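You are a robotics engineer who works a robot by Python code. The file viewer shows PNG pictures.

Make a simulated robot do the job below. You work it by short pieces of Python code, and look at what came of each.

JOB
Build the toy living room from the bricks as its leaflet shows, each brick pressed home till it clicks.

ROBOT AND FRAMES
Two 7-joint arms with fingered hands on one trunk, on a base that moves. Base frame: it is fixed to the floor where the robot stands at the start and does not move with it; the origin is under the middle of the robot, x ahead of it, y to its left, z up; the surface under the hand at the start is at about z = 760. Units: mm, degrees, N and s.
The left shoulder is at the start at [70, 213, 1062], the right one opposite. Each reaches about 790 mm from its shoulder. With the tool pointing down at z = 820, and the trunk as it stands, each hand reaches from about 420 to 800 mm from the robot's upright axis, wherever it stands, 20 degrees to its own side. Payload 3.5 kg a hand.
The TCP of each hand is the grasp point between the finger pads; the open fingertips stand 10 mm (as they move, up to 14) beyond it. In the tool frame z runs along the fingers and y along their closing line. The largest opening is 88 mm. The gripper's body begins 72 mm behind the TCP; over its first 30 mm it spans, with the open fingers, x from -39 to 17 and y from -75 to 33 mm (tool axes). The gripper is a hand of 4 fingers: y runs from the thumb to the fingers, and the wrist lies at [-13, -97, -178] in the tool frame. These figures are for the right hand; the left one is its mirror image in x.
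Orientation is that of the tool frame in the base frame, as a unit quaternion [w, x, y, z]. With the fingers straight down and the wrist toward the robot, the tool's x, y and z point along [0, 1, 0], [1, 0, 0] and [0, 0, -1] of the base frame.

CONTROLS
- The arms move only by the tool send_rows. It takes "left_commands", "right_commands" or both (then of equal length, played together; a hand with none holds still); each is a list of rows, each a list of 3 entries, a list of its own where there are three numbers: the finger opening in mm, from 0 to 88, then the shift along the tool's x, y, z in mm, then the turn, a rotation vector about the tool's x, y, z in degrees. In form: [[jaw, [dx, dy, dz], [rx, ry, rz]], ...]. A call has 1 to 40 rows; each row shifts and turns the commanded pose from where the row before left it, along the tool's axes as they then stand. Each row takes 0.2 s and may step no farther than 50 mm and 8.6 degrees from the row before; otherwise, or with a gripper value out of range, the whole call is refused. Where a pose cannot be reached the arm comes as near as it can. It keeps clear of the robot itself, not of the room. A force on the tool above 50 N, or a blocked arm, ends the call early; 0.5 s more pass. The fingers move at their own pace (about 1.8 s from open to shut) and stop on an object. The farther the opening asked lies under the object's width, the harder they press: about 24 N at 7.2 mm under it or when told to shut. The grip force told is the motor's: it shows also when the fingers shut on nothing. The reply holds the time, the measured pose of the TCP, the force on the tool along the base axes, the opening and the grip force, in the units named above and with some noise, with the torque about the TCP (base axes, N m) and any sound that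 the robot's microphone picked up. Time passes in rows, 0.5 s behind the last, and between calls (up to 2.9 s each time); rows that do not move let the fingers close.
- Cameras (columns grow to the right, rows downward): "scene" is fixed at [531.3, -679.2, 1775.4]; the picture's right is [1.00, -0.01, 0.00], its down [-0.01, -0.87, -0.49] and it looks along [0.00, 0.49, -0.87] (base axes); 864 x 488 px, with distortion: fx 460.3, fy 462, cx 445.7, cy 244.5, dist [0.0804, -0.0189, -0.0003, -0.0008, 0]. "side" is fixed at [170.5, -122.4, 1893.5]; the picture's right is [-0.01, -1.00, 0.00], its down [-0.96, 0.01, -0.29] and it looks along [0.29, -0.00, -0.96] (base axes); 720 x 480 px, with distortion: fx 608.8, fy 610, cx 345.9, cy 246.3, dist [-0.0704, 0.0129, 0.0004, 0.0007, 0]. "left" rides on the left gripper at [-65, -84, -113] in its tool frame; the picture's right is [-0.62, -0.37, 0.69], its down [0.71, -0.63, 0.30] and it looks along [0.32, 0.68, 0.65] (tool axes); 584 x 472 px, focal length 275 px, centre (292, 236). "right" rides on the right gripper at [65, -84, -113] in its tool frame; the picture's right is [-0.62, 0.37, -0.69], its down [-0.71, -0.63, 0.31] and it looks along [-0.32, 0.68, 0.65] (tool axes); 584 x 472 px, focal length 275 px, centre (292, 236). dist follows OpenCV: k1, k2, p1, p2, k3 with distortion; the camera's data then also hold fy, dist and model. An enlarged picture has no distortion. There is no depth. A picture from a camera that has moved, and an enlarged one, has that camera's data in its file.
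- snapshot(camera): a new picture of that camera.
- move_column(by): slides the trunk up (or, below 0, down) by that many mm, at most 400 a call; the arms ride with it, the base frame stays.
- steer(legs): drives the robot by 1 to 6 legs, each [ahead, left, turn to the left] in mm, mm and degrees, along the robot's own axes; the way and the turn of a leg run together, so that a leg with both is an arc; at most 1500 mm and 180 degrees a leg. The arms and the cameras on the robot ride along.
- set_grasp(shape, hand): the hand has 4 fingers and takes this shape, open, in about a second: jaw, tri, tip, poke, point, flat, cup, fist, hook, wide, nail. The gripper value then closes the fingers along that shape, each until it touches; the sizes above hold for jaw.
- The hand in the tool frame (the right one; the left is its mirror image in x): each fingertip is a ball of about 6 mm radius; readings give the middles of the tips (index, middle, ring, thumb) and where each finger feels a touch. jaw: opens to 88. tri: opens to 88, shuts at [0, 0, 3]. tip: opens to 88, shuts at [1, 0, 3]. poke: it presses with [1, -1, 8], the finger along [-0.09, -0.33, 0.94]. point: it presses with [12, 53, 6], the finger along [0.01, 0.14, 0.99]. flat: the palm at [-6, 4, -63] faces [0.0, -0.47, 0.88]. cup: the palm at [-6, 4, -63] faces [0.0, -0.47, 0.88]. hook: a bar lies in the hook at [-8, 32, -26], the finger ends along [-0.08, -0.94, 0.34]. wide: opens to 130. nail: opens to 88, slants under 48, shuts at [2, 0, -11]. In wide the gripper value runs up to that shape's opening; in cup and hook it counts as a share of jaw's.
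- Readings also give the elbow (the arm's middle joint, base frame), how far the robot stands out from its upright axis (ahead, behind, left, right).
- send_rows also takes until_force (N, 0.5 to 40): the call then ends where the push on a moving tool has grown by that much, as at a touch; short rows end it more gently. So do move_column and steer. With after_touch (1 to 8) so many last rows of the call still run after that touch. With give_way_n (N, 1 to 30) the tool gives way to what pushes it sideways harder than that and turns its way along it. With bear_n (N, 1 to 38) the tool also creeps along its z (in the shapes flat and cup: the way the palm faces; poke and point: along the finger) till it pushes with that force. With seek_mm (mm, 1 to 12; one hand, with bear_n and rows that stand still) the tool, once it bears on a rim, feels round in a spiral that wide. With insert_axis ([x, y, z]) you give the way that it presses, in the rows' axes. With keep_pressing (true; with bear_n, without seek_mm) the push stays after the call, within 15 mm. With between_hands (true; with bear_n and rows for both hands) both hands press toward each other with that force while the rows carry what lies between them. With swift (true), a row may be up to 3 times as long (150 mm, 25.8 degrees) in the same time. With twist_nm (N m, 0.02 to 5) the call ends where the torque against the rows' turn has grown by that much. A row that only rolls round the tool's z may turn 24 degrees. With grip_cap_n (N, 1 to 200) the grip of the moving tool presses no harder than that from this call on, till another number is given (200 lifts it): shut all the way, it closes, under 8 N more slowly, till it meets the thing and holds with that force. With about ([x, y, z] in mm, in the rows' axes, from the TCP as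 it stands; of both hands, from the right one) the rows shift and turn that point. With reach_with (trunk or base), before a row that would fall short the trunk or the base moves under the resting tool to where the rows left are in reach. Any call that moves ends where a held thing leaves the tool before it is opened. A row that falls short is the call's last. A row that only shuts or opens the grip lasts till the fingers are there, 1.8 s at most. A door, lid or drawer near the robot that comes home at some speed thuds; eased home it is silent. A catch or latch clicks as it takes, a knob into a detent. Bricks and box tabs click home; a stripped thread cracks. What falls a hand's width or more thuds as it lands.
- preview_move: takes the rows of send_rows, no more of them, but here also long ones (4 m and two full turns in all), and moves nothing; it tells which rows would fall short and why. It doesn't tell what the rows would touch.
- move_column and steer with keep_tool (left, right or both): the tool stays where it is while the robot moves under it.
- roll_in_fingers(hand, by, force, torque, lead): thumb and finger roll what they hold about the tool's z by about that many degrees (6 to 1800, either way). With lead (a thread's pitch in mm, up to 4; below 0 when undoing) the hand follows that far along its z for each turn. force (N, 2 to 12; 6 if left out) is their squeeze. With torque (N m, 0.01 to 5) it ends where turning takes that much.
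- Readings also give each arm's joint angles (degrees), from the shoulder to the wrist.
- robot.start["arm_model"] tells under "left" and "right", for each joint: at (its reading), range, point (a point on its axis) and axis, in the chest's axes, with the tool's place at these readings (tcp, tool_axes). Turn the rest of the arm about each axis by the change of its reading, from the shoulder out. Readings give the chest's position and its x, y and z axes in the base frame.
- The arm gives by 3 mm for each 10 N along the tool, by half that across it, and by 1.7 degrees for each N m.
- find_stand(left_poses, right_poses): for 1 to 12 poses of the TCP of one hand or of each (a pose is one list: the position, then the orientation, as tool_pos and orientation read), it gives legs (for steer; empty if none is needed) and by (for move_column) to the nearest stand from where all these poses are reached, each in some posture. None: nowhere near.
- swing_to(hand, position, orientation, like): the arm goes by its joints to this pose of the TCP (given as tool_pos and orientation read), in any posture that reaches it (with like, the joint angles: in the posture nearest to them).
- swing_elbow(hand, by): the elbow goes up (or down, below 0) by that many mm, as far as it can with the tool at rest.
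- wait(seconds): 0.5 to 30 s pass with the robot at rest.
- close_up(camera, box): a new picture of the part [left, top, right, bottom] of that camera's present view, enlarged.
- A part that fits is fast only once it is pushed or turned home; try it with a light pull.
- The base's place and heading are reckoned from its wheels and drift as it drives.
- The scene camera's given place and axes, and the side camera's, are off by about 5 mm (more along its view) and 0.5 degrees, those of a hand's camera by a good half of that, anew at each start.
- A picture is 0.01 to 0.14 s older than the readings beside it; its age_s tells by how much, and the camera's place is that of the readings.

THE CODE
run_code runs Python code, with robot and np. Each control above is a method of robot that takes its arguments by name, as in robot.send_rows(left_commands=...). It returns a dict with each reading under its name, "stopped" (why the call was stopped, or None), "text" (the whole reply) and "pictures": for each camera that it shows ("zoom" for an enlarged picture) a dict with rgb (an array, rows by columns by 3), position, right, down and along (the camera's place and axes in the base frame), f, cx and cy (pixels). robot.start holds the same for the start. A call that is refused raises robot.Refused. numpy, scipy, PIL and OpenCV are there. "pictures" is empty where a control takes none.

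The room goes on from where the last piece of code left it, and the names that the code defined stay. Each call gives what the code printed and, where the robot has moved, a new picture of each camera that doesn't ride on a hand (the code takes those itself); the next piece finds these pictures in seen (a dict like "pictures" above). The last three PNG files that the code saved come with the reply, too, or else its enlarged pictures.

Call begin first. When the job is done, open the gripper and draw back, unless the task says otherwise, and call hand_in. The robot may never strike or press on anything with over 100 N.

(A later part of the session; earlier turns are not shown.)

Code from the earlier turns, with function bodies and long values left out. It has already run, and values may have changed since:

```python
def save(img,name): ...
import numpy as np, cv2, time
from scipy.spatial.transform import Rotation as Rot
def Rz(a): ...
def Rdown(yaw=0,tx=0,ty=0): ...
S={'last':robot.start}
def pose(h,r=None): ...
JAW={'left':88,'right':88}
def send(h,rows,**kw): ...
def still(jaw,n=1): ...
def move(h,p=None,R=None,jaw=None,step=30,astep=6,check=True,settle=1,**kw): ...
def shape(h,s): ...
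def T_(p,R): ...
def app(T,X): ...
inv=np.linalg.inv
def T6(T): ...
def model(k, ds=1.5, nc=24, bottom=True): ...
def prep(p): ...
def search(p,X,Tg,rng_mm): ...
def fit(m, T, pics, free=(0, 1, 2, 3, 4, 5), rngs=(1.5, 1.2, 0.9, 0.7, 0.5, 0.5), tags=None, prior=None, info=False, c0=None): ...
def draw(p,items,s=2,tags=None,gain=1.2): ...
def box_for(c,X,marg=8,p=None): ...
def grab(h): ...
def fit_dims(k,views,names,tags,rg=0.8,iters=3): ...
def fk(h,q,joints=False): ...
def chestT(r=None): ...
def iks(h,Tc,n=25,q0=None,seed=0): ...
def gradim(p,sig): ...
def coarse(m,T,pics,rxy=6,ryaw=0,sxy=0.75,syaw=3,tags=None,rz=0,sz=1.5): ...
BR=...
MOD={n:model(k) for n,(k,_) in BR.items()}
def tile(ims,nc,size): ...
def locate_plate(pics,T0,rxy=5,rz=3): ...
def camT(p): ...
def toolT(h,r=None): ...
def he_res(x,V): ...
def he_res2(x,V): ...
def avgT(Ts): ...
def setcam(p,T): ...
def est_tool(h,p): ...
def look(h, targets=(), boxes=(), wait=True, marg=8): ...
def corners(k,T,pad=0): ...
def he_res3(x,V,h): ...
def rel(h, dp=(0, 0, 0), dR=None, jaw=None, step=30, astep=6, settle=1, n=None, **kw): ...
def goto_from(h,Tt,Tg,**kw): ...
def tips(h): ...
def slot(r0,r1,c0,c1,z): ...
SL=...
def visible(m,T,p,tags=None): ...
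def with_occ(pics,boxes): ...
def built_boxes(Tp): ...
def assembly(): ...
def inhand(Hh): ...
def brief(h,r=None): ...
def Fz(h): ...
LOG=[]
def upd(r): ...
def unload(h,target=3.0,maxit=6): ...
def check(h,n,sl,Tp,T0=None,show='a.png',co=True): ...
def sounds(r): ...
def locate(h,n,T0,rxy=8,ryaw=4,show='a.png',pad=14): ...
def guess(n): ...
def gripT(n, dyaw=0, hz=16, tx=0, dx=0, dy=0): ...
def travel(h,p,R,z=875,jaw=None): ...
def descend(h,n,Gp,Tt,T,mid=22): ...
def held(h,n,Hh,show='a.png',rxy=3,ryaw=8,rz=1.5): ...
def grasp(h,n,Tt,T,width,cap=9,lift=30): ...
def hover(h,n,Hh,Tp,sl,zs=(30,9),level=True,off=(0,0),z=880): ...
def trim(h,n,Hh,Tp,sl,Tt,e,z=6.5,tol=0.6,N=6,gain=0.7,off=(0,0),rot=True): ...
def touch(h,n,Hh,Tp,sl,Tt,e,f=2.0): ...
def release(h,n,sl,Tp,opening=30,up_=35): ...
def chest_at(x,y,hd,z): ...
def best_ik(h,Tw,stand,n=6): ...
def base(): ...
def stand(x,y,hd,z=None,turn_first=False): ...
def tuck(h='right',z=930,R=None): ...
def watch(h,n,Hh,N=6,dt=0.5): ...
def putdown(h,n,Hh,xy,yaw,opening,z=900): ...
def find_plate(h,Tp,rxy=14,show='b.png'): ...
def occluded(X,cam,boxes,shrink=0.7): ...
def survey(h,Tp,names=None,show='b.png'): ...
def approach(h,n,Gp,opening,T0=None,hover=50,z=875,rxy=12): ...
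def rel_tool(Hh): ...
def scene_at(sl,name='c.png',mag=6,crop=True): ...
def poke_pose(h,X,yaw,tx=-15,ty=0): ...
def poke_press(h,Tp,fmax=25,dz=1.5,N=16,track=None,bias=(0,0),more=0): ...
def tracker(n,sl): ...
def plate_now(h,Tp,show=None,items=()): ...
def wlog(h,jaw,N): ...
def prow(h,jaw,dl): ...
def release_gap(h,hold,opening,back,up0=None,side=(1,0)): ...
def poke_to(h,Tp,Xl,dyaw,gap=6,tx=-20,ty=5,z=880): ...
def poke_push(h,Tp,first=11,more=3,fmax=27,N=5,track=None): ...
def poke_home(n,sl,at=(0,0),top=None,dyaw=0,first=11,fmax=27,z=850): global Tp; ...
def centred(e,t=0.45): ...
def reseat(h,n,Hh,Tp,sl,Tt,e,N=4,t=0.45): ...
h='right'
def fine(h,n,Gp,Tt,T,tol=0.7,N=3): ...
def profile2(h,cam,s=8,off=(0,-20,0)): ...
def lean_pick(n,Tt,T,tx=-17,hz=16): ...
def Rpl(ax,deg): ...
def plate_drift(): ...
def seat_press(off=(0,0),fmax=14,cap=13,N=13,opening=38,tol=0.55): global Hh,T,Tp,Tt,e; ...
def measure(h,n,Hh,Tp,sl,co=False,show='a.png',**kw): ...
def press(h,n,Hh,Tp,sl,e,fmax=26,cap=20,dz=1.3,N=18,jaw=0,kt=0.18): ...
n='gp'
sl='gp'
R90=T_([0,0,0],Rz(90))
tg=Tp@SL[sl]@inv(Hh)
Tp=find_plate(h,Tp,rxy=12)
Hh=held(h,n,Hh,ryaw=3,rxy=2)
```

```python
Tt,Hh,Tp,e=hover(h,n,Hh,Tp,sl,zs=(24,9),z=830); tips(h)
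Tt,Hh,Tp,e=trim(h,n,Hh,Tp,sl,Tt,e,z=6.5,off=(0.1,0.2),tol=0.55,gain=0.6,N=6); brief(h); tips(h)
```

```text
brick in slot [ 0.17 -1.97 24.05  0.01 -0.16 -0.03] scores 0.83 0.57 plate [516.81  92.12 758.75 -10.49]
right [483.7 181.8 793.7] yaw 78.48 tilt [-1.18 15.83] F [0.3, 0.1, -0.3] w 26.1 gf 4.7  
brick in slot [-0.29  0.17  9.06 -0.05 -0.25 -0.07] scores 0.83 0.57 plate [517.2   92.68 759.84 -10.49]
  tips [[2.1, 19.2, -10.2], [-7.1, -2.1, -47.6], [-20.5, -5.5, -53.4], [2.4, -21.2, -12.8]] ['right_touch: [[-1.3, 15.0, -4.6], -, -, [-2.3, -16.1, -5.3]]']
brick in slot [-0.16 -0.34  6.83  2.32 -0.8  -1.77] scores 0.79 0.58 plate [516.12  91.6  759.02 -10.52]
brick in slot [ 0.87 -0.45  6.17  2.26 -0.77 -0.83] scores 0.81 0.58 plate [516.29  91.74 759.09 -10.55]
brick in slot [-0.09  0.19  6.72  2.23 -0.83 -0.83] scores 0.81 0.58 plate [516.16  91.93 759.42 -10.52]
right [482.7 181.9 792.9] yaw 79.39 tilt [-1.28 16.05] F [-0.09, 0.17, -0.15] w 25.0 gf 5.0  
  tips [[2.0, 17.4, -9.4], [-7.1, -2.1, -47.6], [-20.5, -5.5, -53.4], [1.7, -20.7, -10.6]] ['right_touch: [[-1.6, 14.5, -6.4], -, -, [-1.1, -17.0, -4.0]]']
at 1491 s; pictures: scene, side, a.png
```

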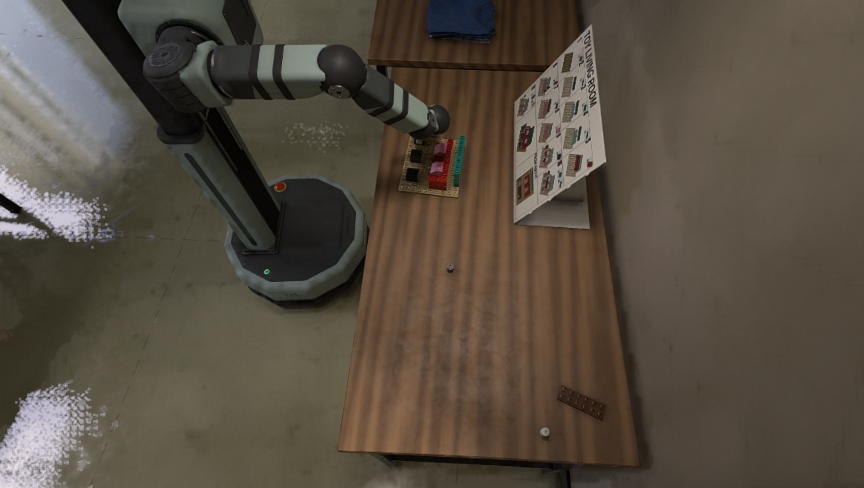

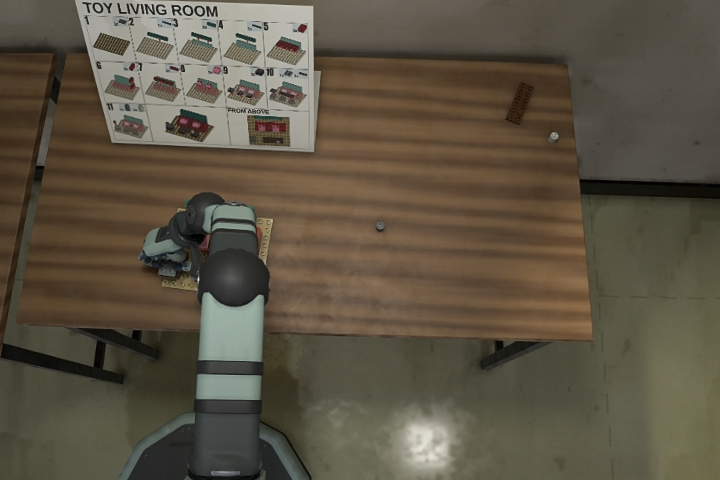

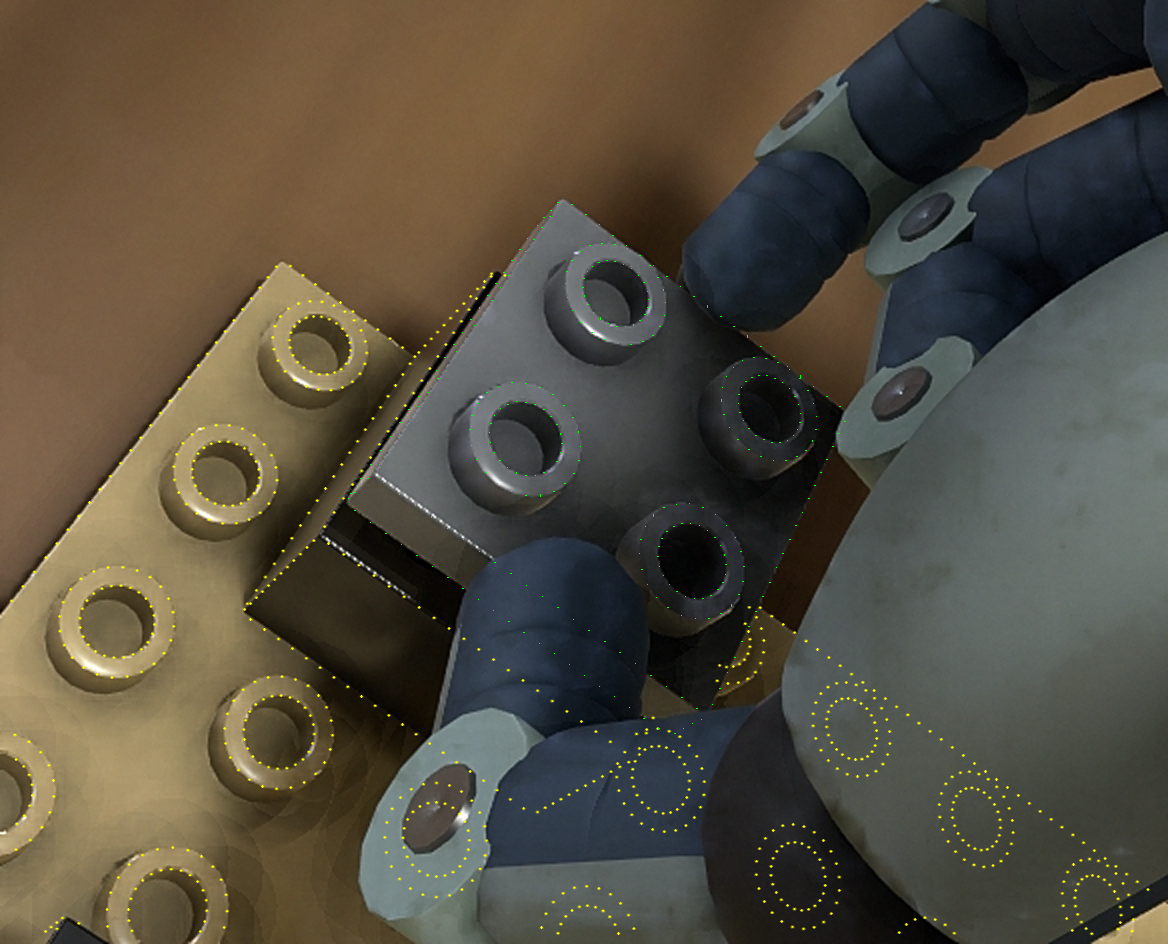

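```python
rel(h,[0,0,0],Rz(0.7),settle=1)
Tt,Hh,Tp,e=touch(h,n,Hh,Tp,sl,Tt,e); tips(h)
Tt,Hh,Tp,e=reseat(h,n,Hh,Tp,sl,Tt,e,t=0.55); tips(h); print(centred(e,0.55))
```

```text
right [482.7 181.8 789.9] yaw 80.22 tilt [-1.17 16.02] F [0.4, 0.2, -1.0] w 24.9 gf 4.7 STOP: stopped in row 10 (right hand): the force on the tool changed by as much as was asked; the 
brick in slot [-1.35  0.43  4.13 -0.08 -0.7   0.79] scores 0.80 0.59 plate [516.16  92.59 759.48 -10.55]
  tips [[2.0, 17.4, -9.4], [-7.1, -2.1, -47.6], [-20.5, -5.5, -53.4], [1.7, -20.7, -10.6]] ['right_touch: [[-1.6, 15.3, -5.4], -, -, [-0.6, -15.9, -5.2]]']
right [483.8 179.6 788.3] yaw 79.66 tilt [-0.96 16.14] F [-0.8, 1.0, 0.1] w 25.1 gf 5.1 STOP: stopped in row 8 (right hand): the force on the tool changed by as much as was asked; the  
brick in slot [ 0.04  0.14  3.16 -0.07  0.74 -0.09] scores 0.80 0.58 plate [516.19  91.55 759.5  -10.52]
  tips [[2.0, 18.7, -9.0], [-7.1, -2.1, -47.6], [-20.5, -5.5, -53.4], [1.7, -20.7, -10.6]] ['right_touch: [[-0.7, 15.0, -4.4], -, -, [-1.8, -16.1, -5.5]]']
True
at 1498 s; pictures: scene, side, a.png
```

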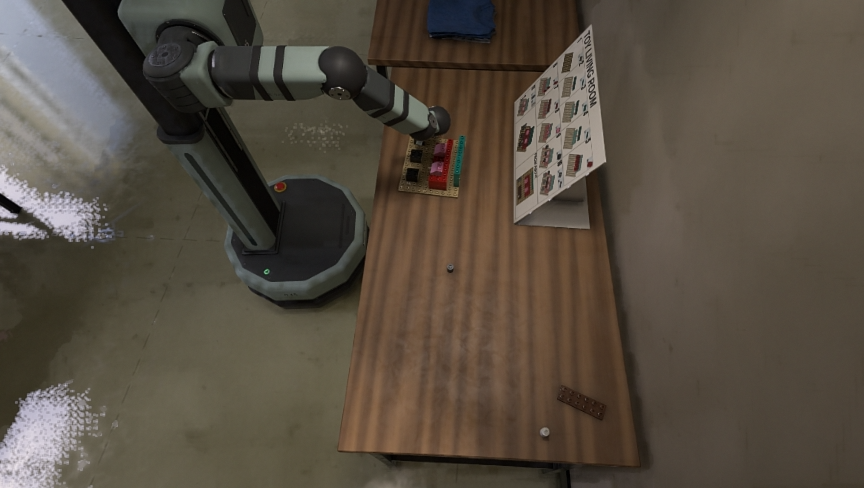

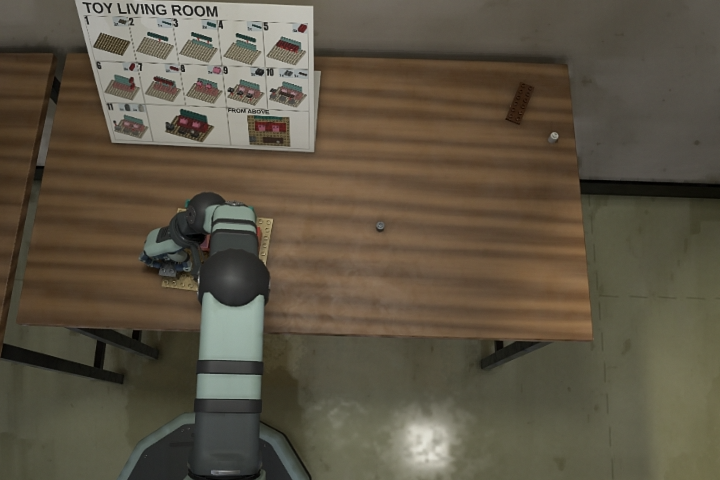

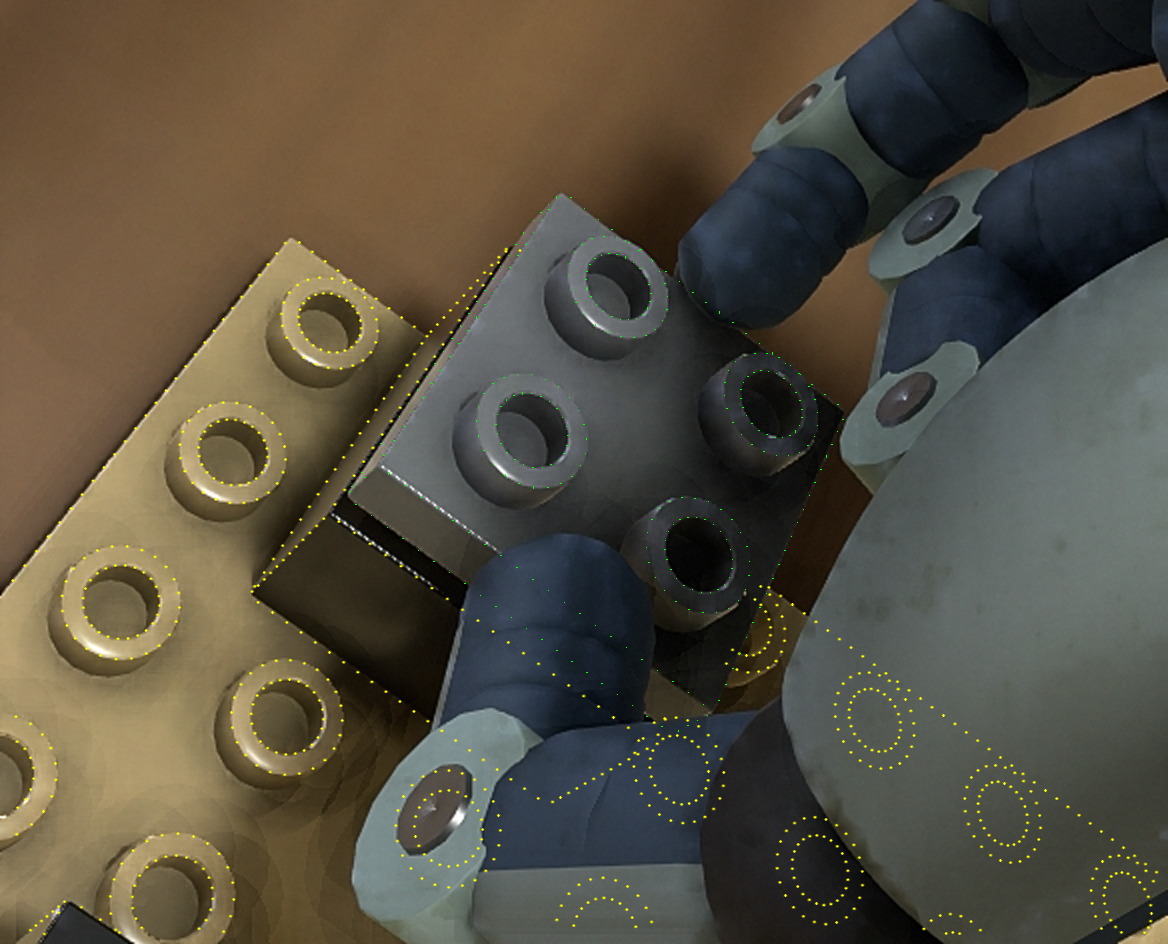

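```python
for i in range(3):
    rel(h,[0,0,-1.0],step=0.5,settle=2); brief(h)
    Tt,T,Tp,e=measure(h,n,Hh,Tp,sl,co=True); Hh=inv(Tt)@T
    if Fz(h)[2]>3: break
assert centred(e,0.55)
release_gap(h,JAW[h],41,0,side=(0,0))
Tt,T,Tp,e=check(h,n,sl,Tp); print(LOG[-2:])
```

```text
right [483.8 179.6 788.3] yaw 79.74 tilt [-1.22 16.04] F [-0.69, 0.42, 1.77] w 25.1 gf 4.4  
brick in slot [ 0.05  0.1   3.19 -0.1   0.81 -0.06] scores 0.80 0.58 plate [516.32  91.56 759.38 -10.49]
right [483.5 179.6 788.1] yaw 79.77 tilt [-0.99 16.02] F [-0.68, 0.37, 4.04] w 25.1 gf 4.7  
brick in slot [ 0.04  0.14  3.04  0.37  0.82 -0.04] scores 0.79 0.58 plate [516.37  91.56 759.39 -10.52]
right [483.5 179.5 788.5] yaw 79.77 tilt [-0.99 16.02] F [-0.59, -0.11, -0.3] w 40.9 gf 0.0  
  tips [[-0.7, 26.3, -9.4], [-7.0, -3.1, -39.7], [-21.6, -5.1, -45.9], [0.5, -26.9, -11.3]] []
right [482.6 180.8 836. ] yaw 79.77 tilt [-0.99 16.02] F [0.0, -1.1, 1.1] w 40.9 gf 0.1  
  tips [[-0.7, 26.3, -9.4], [-7.0, -3.1, -39.7], [-21.6, -5.1, -45.9], [0.5, -26.9, -11.3]] []
brick in slot [ 0.05  0.16  2.87  0.26  0.48 -0.09] scores 0.67 0.58 plate [516.42  92.12 759.67 -10.45]
[(1310.1, ['heard: click']), (1368.0, ['heard: click'])]
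at 1506 s; pictures: scene, side, a.png
```

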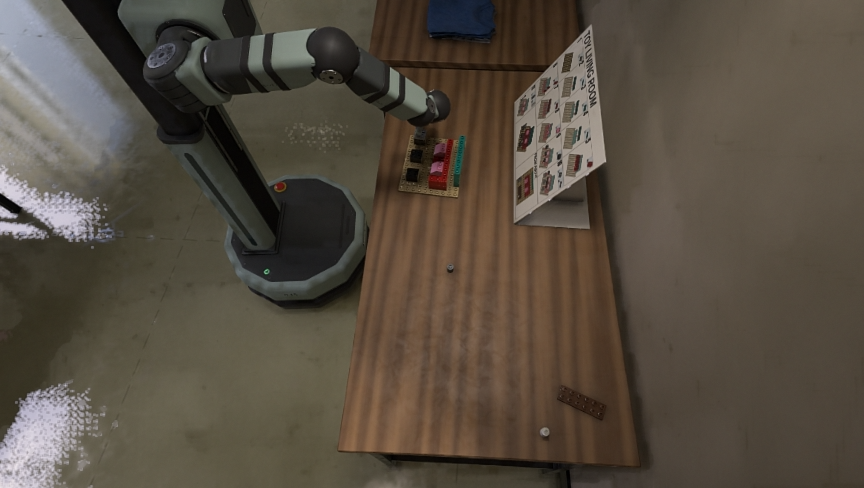

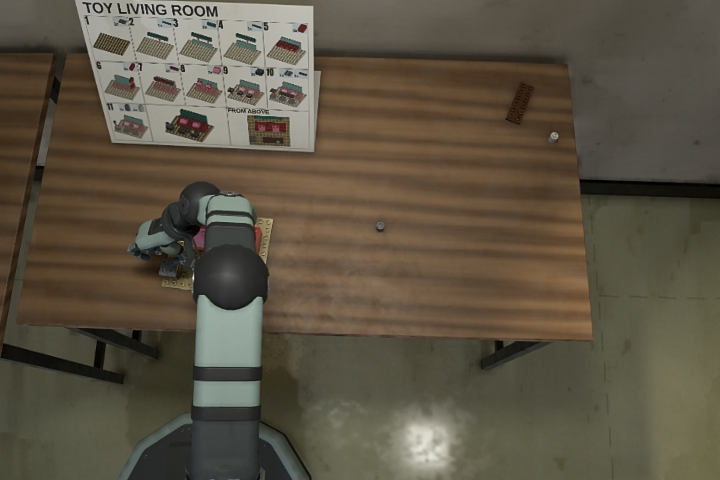

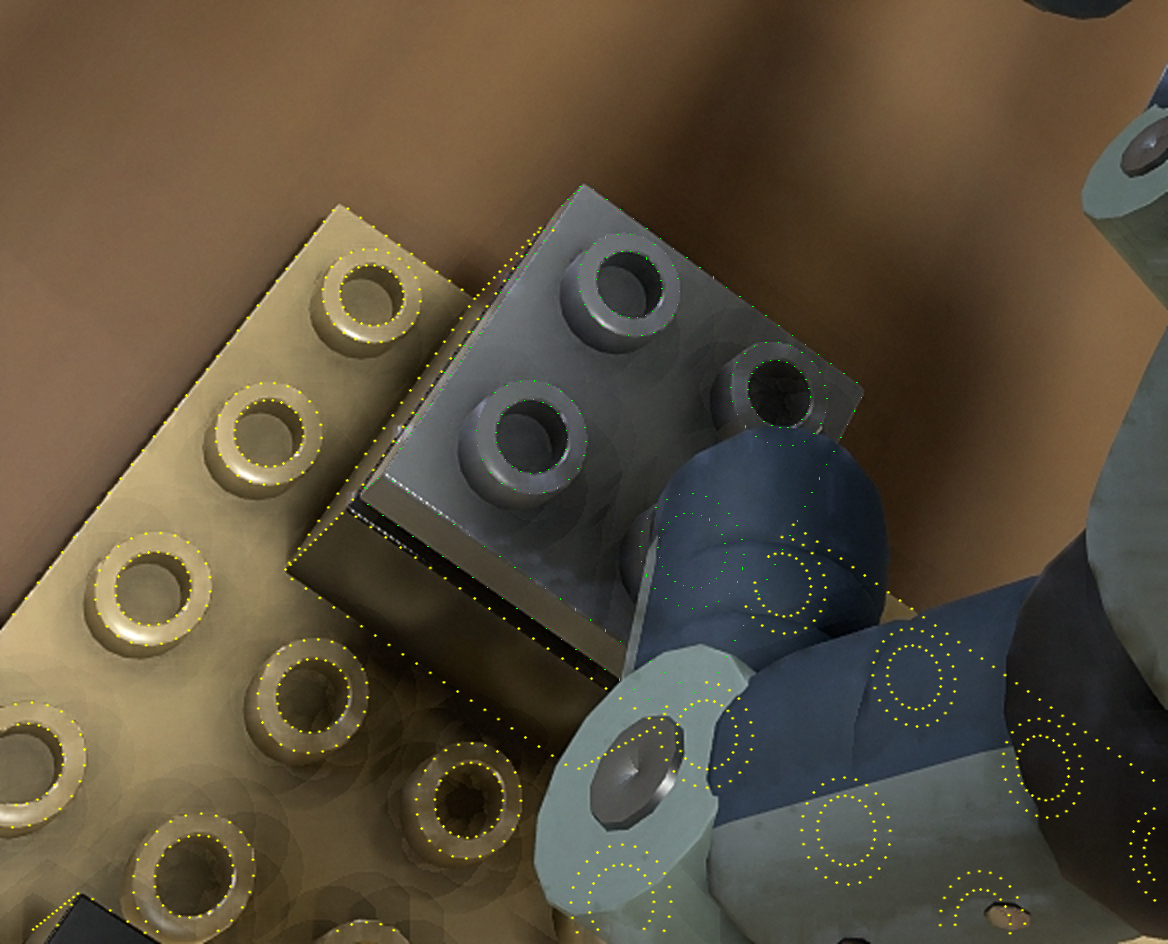

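```python
ok=poke_home(n,sl,at=(0,0),top=6.4+2.9+1.5,dyaw=75,first=8,fmax=22,z=850); print(ok)
```

```text
plate [516.38  91.67 759.37 -10.6 ] 0.68 index tip in plate [-48.5   81.31  57.15]
plate [516.84  92.22 759.36 -10.57] 0.61 index tip in plate [-48.67  79.39  45.13]
right [486.4 177.  803.9] yaw 64.76 tilt [-19.96   4.7 ] F [0.9, 0.2, 0.6] w 0.0 gf 0.0 STOP: stopped in row 8 (right hand): the force on the tool changed by as much as was asked; the  
  tips [[1.7, -0.7, 3.3], [-7.1, -2.2, -38.5], [-21.3, -6.1, -46.1], [6.0, -2.9, -33.8]] ['right_touch: [[1.4, -1.9, 6.7], -, -, -]']
right [485.  178.  799.3] yaw 64.88 tilt [-20.21   4.62] F [-1.22, 0.45, 9.55] w 0.0 gf 0.0  
  tips [[1.7, -0.4, 2.8], [-7.1, -2.2, -38.5], [-21.3, -6.1, -46.1], [4.8, -3.0, -34.4]] ['right_touch: [[3.3, 0.0, 7.1], -, -, -]']
  ** t=1519.2 ['heard: click']
right [487.7 176.6 798.7] yaw 64.87 tilt [-20.32   4.65] F [-2.42, -1.51, 14.28] w 0.0 gf 0.2  ['heard: click']
  tips [[1.7, -0.4, 2.8], [-7.1, -2.2, -38.5], [-21.3, -6.1, -46.1], [4.8, -3.0, -34.4]] ['right_touch: [[1.6, 1.5, 8.1], -, -, -]']
right [486.4 177.3 840.7] yaw 64.75 tilt [-19.82   4.79] F [0.1, -0.1, -0.3] w 0.0 gf 0.1  
plate [515.91  91.28 759.25 -10.65] 0.77 index tip in plate [-45.77  81.53  80.3 ]
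       gp [ 0.41  0.56 -0.69  0.29  0.23 -0.  ] 0.84
[['heard: click']]
True
at 1521 s; pictures: scene, side, a.png
```

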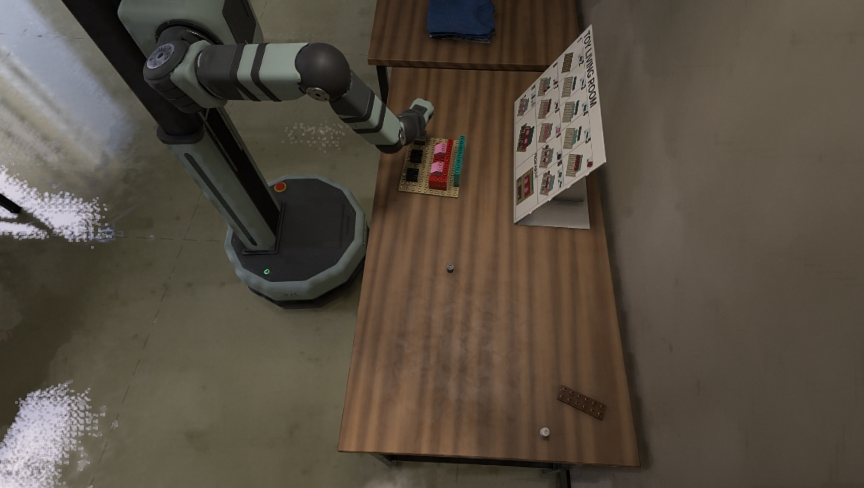

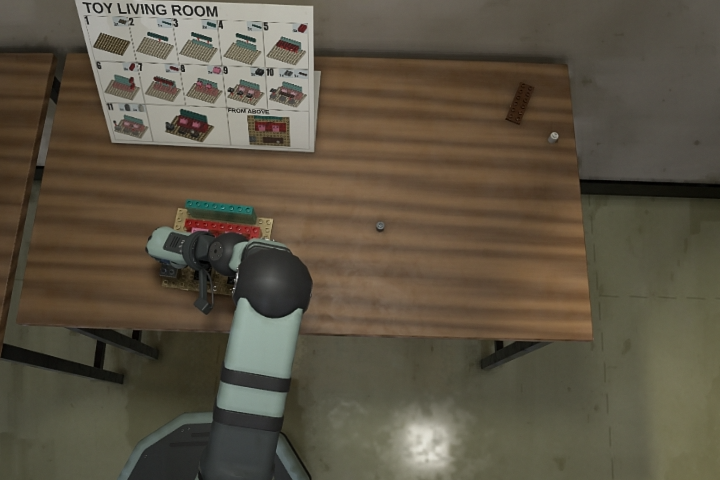

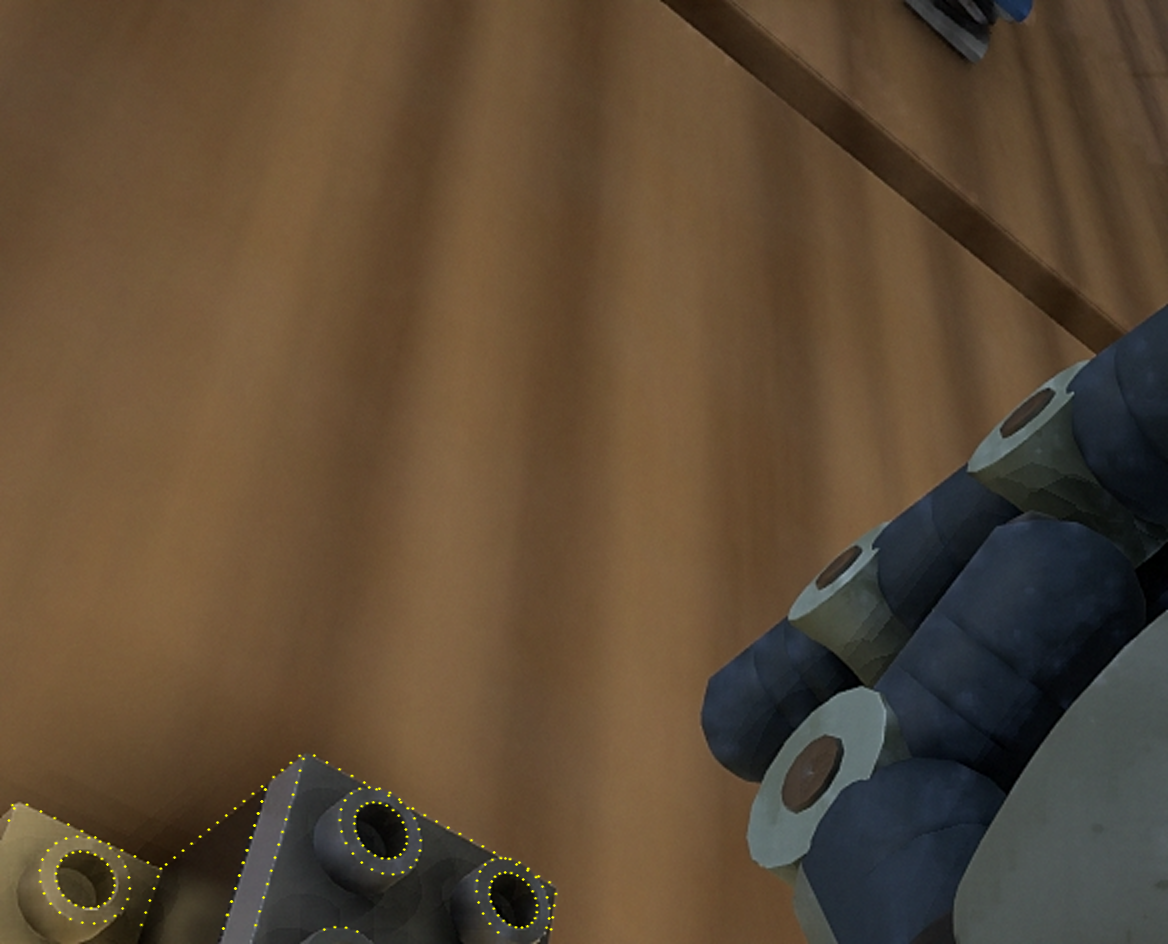

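```python
n='bp'; sl='bp'; OFF=np.array([-16.,-36.]); print(BR[n],T6(guess(n)))
Gp=T_([0.4,0,-3.5],Rdown(0,0,8)); tg=guess(n)@Gp
res=[]
for x,y in((40,-400),(40,-480),(30,-540)):
    for hd in(30,45,60):
        st=(x,y,hd,1040); o=best_ik(h,tg,st,n=4); print(st,None if o is None else (round(o[0]),o[1].round(),o[2].round()))
Hb=inv(T_([0.4,0,0],Rdown(0,0,14)))
for st in [(-20,228,0,1140),(-40,228,0,1140)]:
    o=best_ik(h,Tp@SL['bp']@inv(Hb),st,n=4); print(st,None if o is None else (round(o[0]),o[1].round()))
```

```text
((2, 6, 'plate'), (519, 103)) [ 808.67 -535.19  759.3     0.      0.     65.01]
(40, -400, 30, 1040) None
(40, -400, 45, 1040) (13, array([ 80.,  62.,  49.,  15.,  10., -73., -91.]), array([ 219., -463.,  -44.]))
(40, -400, 60, 1040) (23, array([ 65.,  87.,  60.,  25.,  -8., -72., -80.]), array([  98., -505.,  -30.]))
(40, -480, 30, 1040) None
(40, -480, 45, 1040) (31, array([ 95.,  60.,  23.,  33., -20., -58., -60.]), array([ 225., -463.,  -13.]))
(40, -480, 60, 1040) (28, array([142.,  83.,  -6.,  44.,  14., -57., -93.]), array([ 109., -506.,    8.]))
(30, -540, 30, 1040) None
(30, -540, 45, 1040) (25, array([ 90.,  53.,  31.,  27., -13., -58., -60.]), array([ 257., -439.,  -25.]))
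(30, -540, 60, 1040) (41, array([113.,  79.,  25.,  43.,  17., -53., -90.]), array([ 142., -499.,    4.]))
(-20, 228, 0, 1140) (30, array([ 91.,  42.,  59., 114.,  37.,  44., -18.]))
(-40, 228, 0, 1140) (34, array([105.,  29.,  37., 110.,  25.,  37.,  -7.]))
at 1521 s; pictures: none, as the robot has not moved
```

```python
for x,y in((45,-430),(40,-470)):
    for hd in(55,70,80):
      for z in(1040,1000):
        st=(x,y,hd,z); o=best_ik(h,tg,st,n=4); print(st,None if o is None else (round(o[0]),o[1].round(),o[2].round()))
print(S['last']['left_tool_pos'],S['last']['chest position'])
```

```text
(45, -430, 55, 1040) (38, array([120.,  81.,   8.,  40.,   0., -61., -84.]), array([ 127., -503.,    2.]))
(45, -430, 55, 1000) (36, array([131.,  77., -17.,  38., -33., -62., -54.]), array([ 127., -502.,   16.]))
(45, -430, 70, 1040) (23, array([  91.,   97.,   45.,   25.,   27.,  -71., -111.]), array([  52., -508.,  -20.]))
(45, -430, 70, 1000) (37, array([ 55., 105.,  72.,  39.,   0., -68., -86.]), array([  22., -504.,   21.]))
(45, -430, 80, 1040) None
(45, -430, 80, 1000) (17, array([ 88., 109.,  39.,  19.,   2., -81., -90.]), array([ -14., -497.,  -19.]))
(40, -470, 55, 1040) (41, array([117.,  77.,   9.,  43.,  -5., -57., -77.]), array([ 143., -499.,    7.]))
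(40, -470, 55, 1000) (32, array([138.,  76.,  -2.,  46.,  12., -58., -88.]), array([ 136., -499.,   34.]))
(40, -470, 70, 1040) (28, array([ 84.,  96.,  28.,  30., -35., -64., -55.]), array([  48., -507.,  -23.]))
(40, -470, 70, 1000) (22, array([  34.,   95.,  111.,   24.,   49.,  -67., -125.]), array([  77., -508.,    5.]))
(40, -470, 80, 1040) (22, array([ 96., 108.,  27.,  24., -13., -72., -76.]), array([  -9., -497.,  -33.]))
(40, -470, 80, 1000) (31, array([ 72., 111.,  58.,  33.,  11., -71., -94.]), array([ -15., -497.,   11.]))
[409.2, 605.5, 1100.6] [-12.1, 230.1, 1140.4]
at 1521 s; pictures: none, as the robot has not moved
```

```python
p0,R=pose(h); move(h,[p0[0],p0[1],890]); shape(h,'nail'); send(h,still(42,6))
tuck(z=990); stand(40,-455,55,1030); brief(h)
Gp=T_([0.4,0,2.0],Rdown(0,0,6))
Tt,T=approach(h,n,Gp,42,z=865,hover=50,rxy=18); brief(h)
```

```text
base [  48.5 -453.2   56.4] None
chest [46.8, -446.8, 1030.2] None
right [ 461.  -135.9  877.7] yaw 56.28 tilt [-0.01  0.36] F [-0.3, -0.1, 0.5] w 42.3 gf 0.0  
bp at [ 807.31 -528.27  759.14    0.      0.     63.06] scores 0.48 0.63
offset from survey [-17.36 -29.08] joints [149.8, 70.9, -43.8, 46.9, -43.1, -53.9, -46.0]
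right [ 808.1 -533.3  813.5] yaw 65.23 tilt [-0.18  6.14] F [0.02, -0.27, -0.4] w 42.3 gf 0.1
at 1544 s; pictures: scene, side, a.png
```

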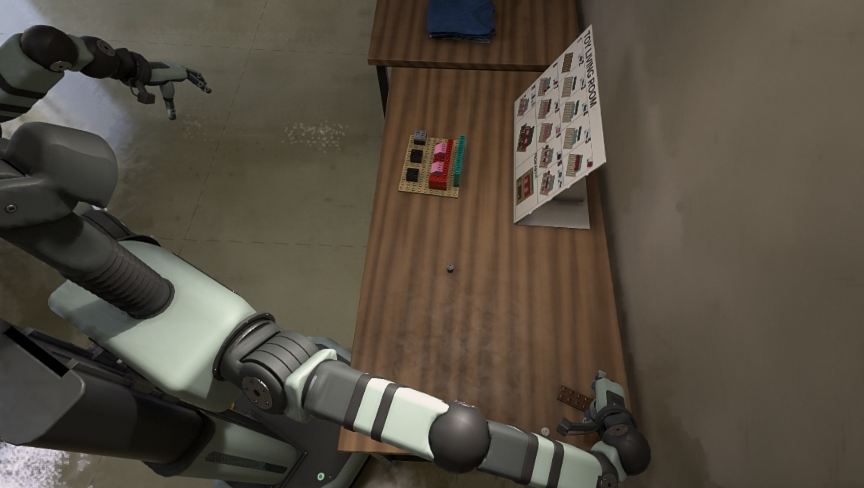

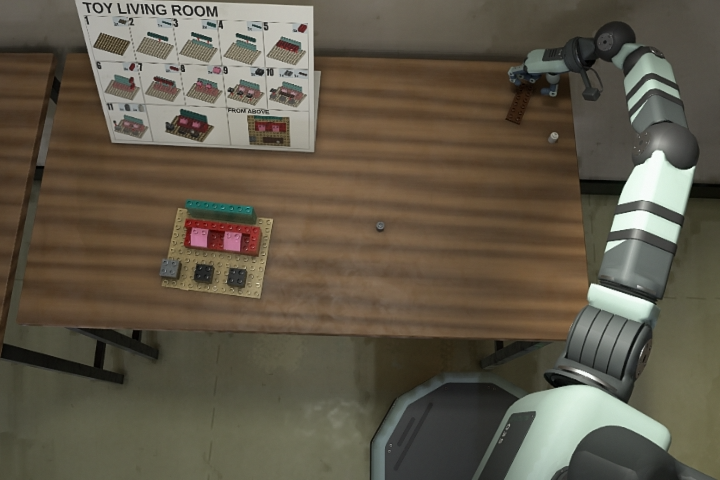

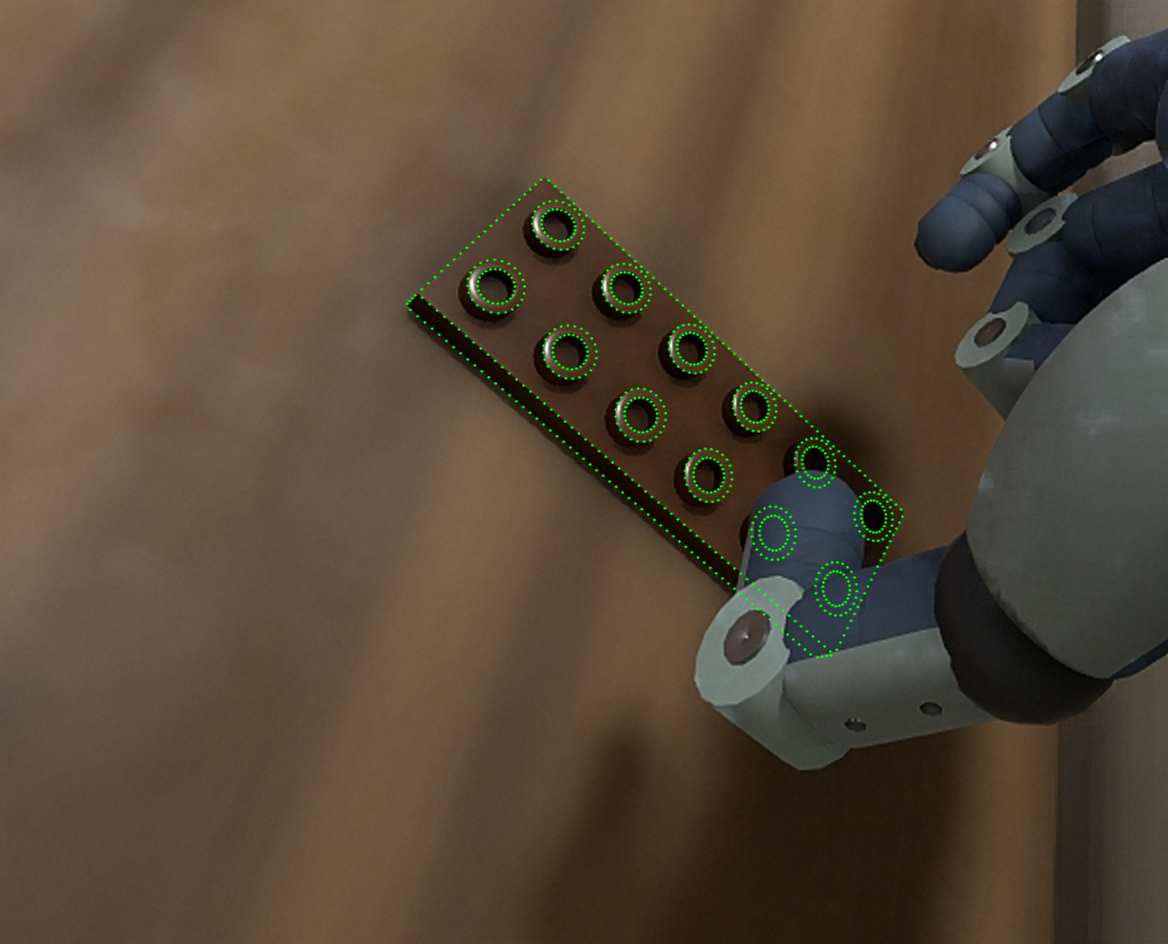

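```python
Gp=T_([0.2,2.0,2.0],Rdown(0,0,6))
Tt,T=descend(h,n,Gp,Tt,T); Tt,T=fine(h,n,Gp,Tt,T,tol=0.9); tips(h)
r=rel(h,[0,0,-8],step=0.5,until_force=2,settle=0); brief(h); tips(h)
Tt,T,s=locate(h,n,T,rxy=2,ryaw=2); print('tips in brick',app(inv(T)@Tt,np.array(S['last'][h+'_fingertips'])[[0,3]]))
send(h,still(42,5),bear_n=3); brief(h); tips(h)
send(h,still(0,10),grip_cap_n=5,bear_n=3); brief(h); tips(h)
Hh=held(h,n,inv(look(h,wait=False)[0])@T,show='b.png'); print('tips in brick',app(inv(Hh),np.array(S['last'][h+'_fingertips'])[[0,3]]))
def held2(Hh,ax,angs=(0,4,-4,8,-8,13,-13),piv=(0,0,3.5),show='a.png'):
    Tt,p,zs=look(h,[lambda Tt:corners(BR[n][0],Tt@Hh,12)]); best=(-1,None)
    for a in angs:
        T0=Tt@Hh@T_(piv,Rot.from_euler(ax,a,degrees=True).as_matrix())@T_(-np.array(piv),np.eye(3))
        T1,_=coarse(MOD[n],T0,zs,rxy=2,sxy=0.5,rz=4.5,sz=0.75); T1,s=fit(MOD[n],T1,zs,rngs=(2,1.5,1.2,0.9,0.7,0.5,0.5))
        if s>best[0]: best=(s,T1)
    T=best[1]; Hh=inv(Tt)@T; print('held',T6(T),'%.2f'%best[0],'tips in brick',app(inv(Hh),np.array(S['last'][h+'_fingertips'])[[0,3]]).ravel())
    if show: save(draw(zs[0],[(MOD[n],T)],2,gain=1.5),show)
    return Hh
rel(h,[0,0,8],step=8,settle=2); brief(h); tips(h)
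Hh=held2(Hh,'x')
```

```text
bp at [ 807.52 -528.65  759.03    0.      0.     63.08] scores 0.40 0.62
right [ 806.3 -526.9  761.3] yaw 63.00 tilt [-0.17  6.17] F [0.5, -0.2, -1.2] w 42.3 gf 0.1  
bp at [ 807.73 -528.68  758.97    0.      0.     63.09] scores 0.34 0.54
grip error (brick frame) [ 0.33 -0.23 -0.3 ]
  tips [[0.9, 25.5, -11.4], [-6.2, -3.1, -39.7], [-21.3, -6.1, -46.1], [-0.2, -27.7, -11.7]] []
right [ 807.4 -526.2  756.3] yaw 63.01 tilt [-0.06  6.14] F [0.0, 0.0, 1.6] w 42.5 gf 0.2 STOP: stopped in row 16 (right hand): the force on the tool changed by as much as was asked; the 
  tips [[1.0, 26.7, -11.0], [-6.2, -3.1, -39.7], [-21.3, -6.1, -46.1], [1.5, -28.0, -11.1]] ['right_touch: [-, -, -, [-2.0, -24.4, -3.8]]']
bp at [ 808.18 -528.34  758.81    0.      0.     63.04] scores 0.33 0.51
tips in brick [[ 27.74   1.38   7.44]
 [-26.96   1.93   7.56]]
right [ 807.2 -526.6  756.1] yaw 63.02 tilt [0.14 5.98] F [0.63, 0.62, 2.51] w 43.2 gf 0.0  
  tips [[1.0, 26.7, -11.0], [-6.2, -3.1, -39.7], [-21.3, -6.1, -46.1], [1.1, -28.1, -12.5]] ['right_touch: [-, -, -, [-2.6, -24.5, -3.2]]']
right [ 806.5 -525.5  755.9] yaw 63.01 tilt [-0.08  6.03] F [0.01, -1.31, 3.0] w 26.4 gf 4.9  
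  tips [[1.8, 19.2, -9.5], [-6.6, -3.1, -46.8], [-20.7, -4.9, -54.3], [1.5, -20.7, -10.9]] ['right_touch: [[2.2, 15.3, -8.8], -, -, [-0.3, -16.9, -7.5]]']
held [ 807.27 -527.92  759.03    0.02   -0.18   63.62] score 0.52 tool in brick [ 0.59  1.29 -4.11]
tips in brick [[ 19.82   1.89   5.48]
 [-20.08   1.84   6.93]]
right [ 806.3 -526.9  762.3] yaw 63.01 tilt [-0.08  6.03] F [-0.19, 0.13, 0.17] w 25.8 gf 5.1  
  tips [[2.2, 17.7, -10.1], [-6.6, -3.1, -46.8], [-20.7, -4.9, -54.3], [1.1, -20.6, -11.3]] ['right_touch: [[0.0, 15.2, -8.2], -, -, [-0.6, -16.6, -4.4]]']
held [ 807.58 -528.03  763.64   -2.34   -5.95   64.11] 0.49 tips in brick [ 18.89   2.06   6.36 -19.12   1.39  11.31]
at 1558 s; pictures: scene, side, b.png, a.png
```

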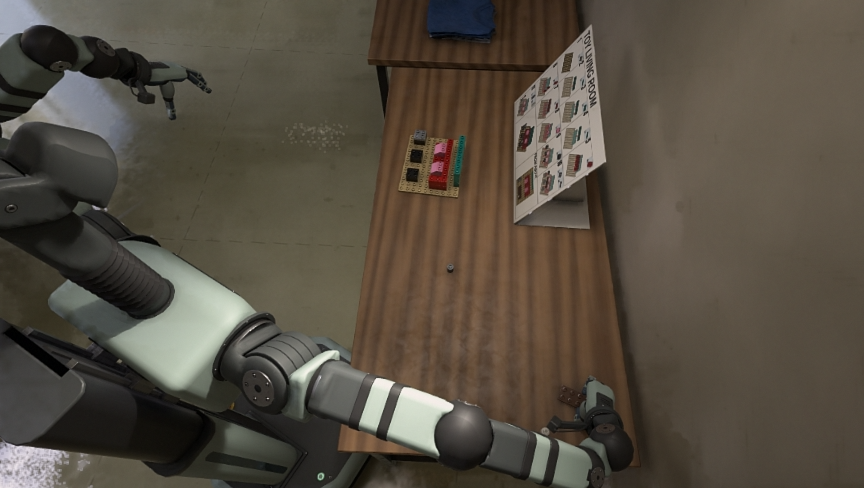

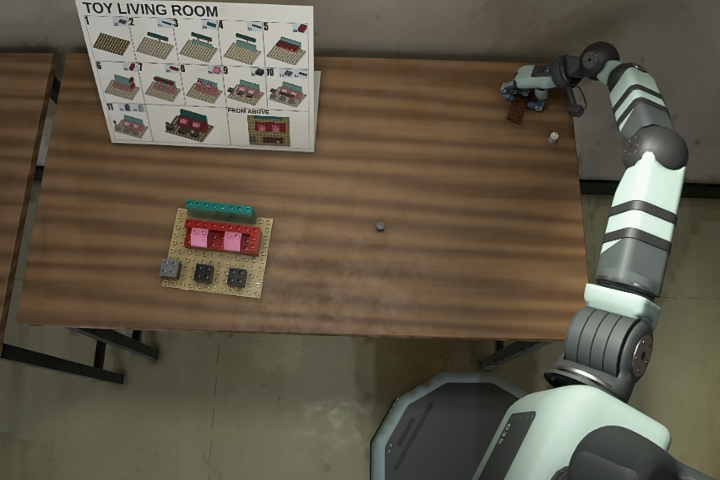

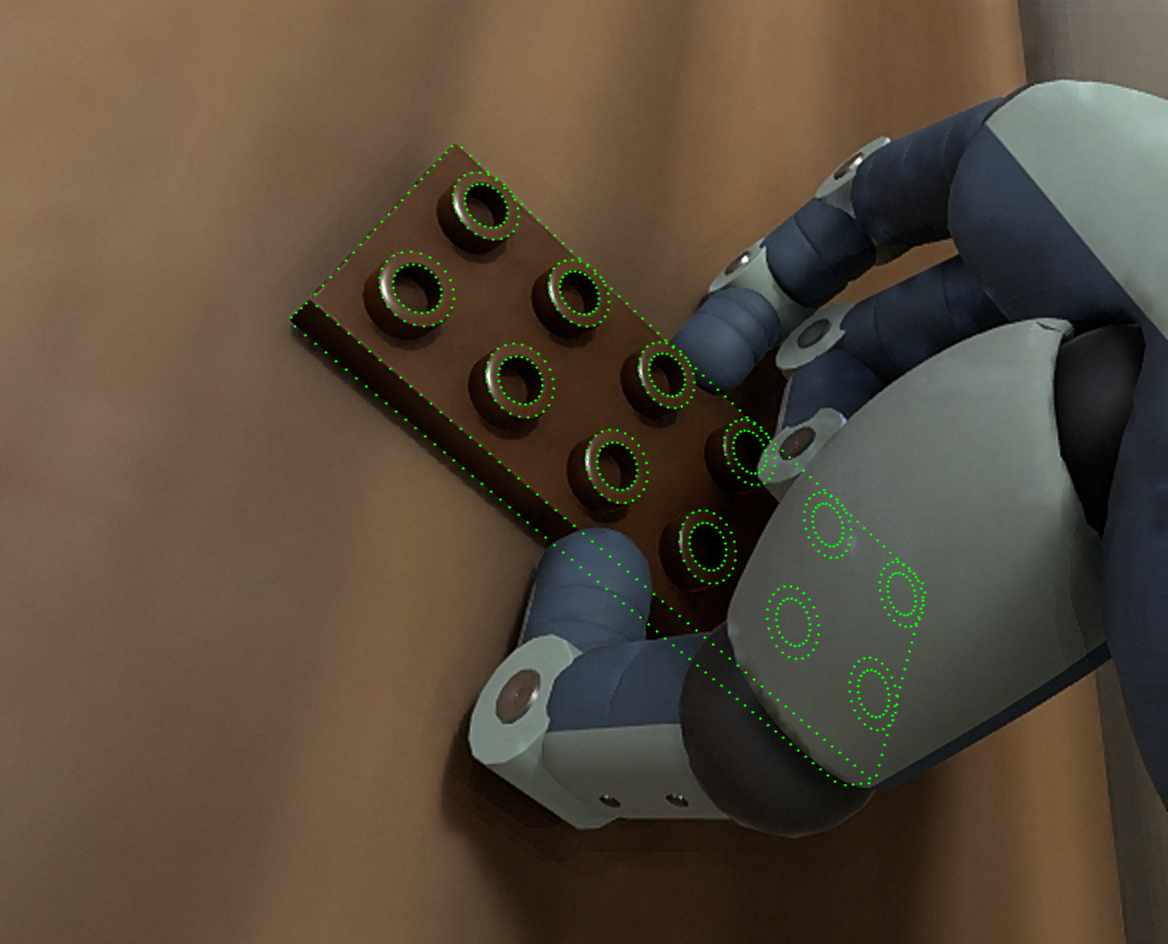

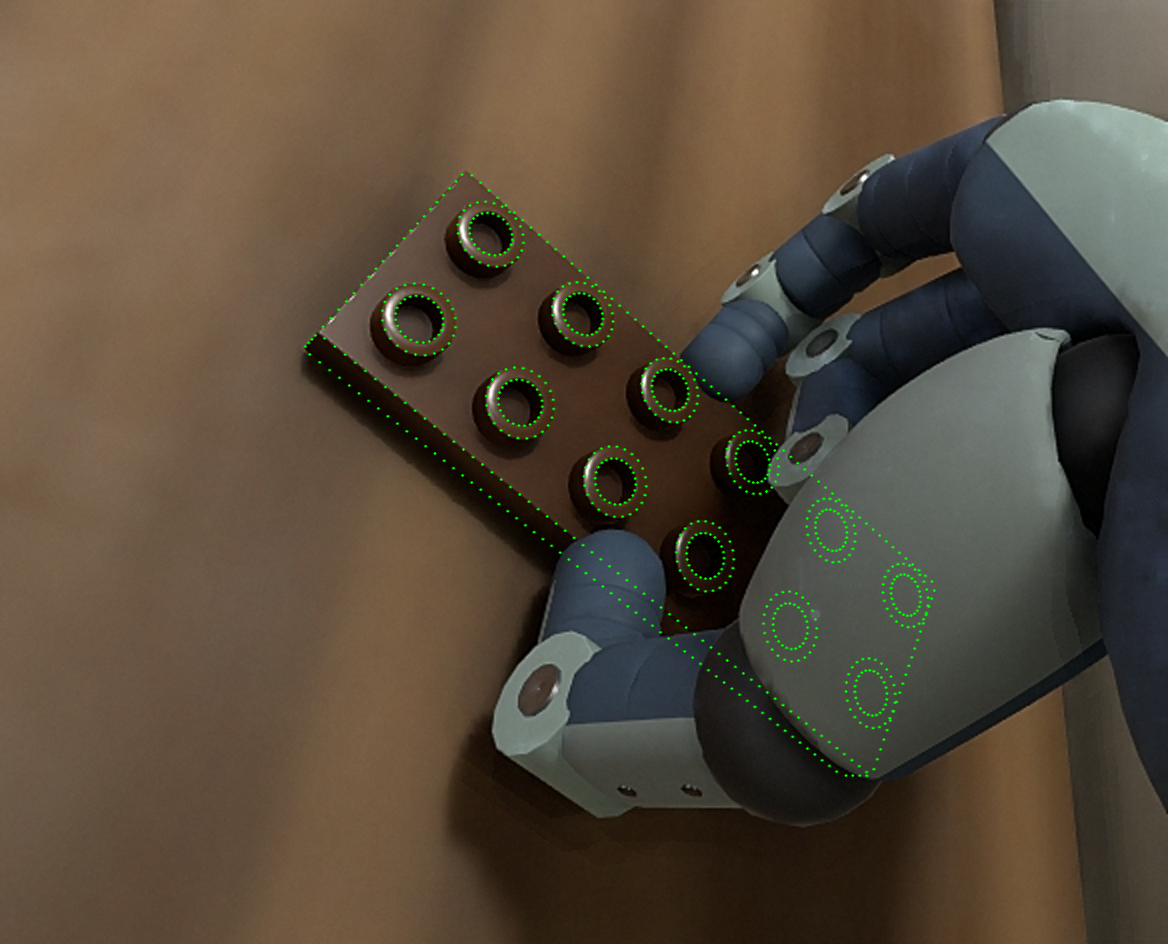

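```python
rel(h,[0,0,8],step=4,settle=2); brief(h); tips(h)
Hh=held2(Hh,'x',angs=(0,-3,-7,3))
for i in range(4):
    upd(robot.wait(seconds=5)); Hh=held2(Hh,'x',angs=(0,-3,3)); tips(h)
```

```text
right [ 807.5 -525.2  769.9] yaw 63.01 tilt [-0.08  6.03] F [0.31, 0.03, -0.03] w 25.8 gf 4.8  
  tips [[2.2, 17.7, -10.1], [-6.6, -3.1, -46.8], [-20.7, -4.9, -54.3], [1.1, -20.6, -11.3]] ['right_touch: [[-0.6, 15.2, -8.3], -, -, [-1.1, -17.4, -4.4]]']
held [ 808.59 -527.11  771.63   -2.4    -5.95   64.14] 0.51 tips in brick [ 18.9    2.06   6.39 -19.1    1.38  11.33]
held [ 808.61 -527.09  771.51   -2.43   -5.96   64.14] 0.51 tips in brick [ 18.87   2.08   6.4  -19.13   1.38  11.35]
  tips [[2.2, 17.7, -10.1], [-6.6, -3.1, -46.8], [-20.7, -4.9, -54.3], [1.1, -20.6, -11.3]] ['right_touch: [[0.1, 14.7, -8.1], -, -, [-1.8, -16.8, -4.6]]']
held [ 808.61 -527.13  771.51   -2.44   -5.98   64.15] 0.51 tips in brick [ 18.87   2.07   6.4  -19.13   1.39  11.36]
  tips [[2.2, 17.7, -10.1], [-6.6, -3.1, -46.8], [-20.7, -4.9, -54.3], [1.1, -20.6, -11.3]] ['right_touch: [[0.4, 14.8, -8.1], -, -, [-0.9, -17.2, -5.0]]']
held [ 808.61 -527.13  771.51   -2.42   -5.96   64.16] 0.51 tips in brick [ 18.87   2.06   6.4  -19.14   1.39  11.36]
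  tips [[2.2, 17.7, -10.1], [-6.6, -3.1, -46.8], [-20.7, -4.9, -54.3], [1.1, -20.6, -11.3]] ['right_touch: [[-0.2, 15.0, -8.4], -, -, [-1.1, -16.9, -4.1]]']
held [ 808.62 -527.13  771.5    -2.44   -5.97   64.15] 0.51 tips in brick [ 18.87   2.07   6.41 -19.14   1.39  11.37]
  tips [[2.2, 17.7, -10.1], [-6.6, -3.1, -46.8], [-20.7, -4.9, -54.3], [1.1, -20.6, -11.3]] ['right_touch: [[0.6, 14.5, -7.5], -, -, [-1.5, -17.3, -5.4]]']
at 1581 s; pictures: scene, side, a.png
```

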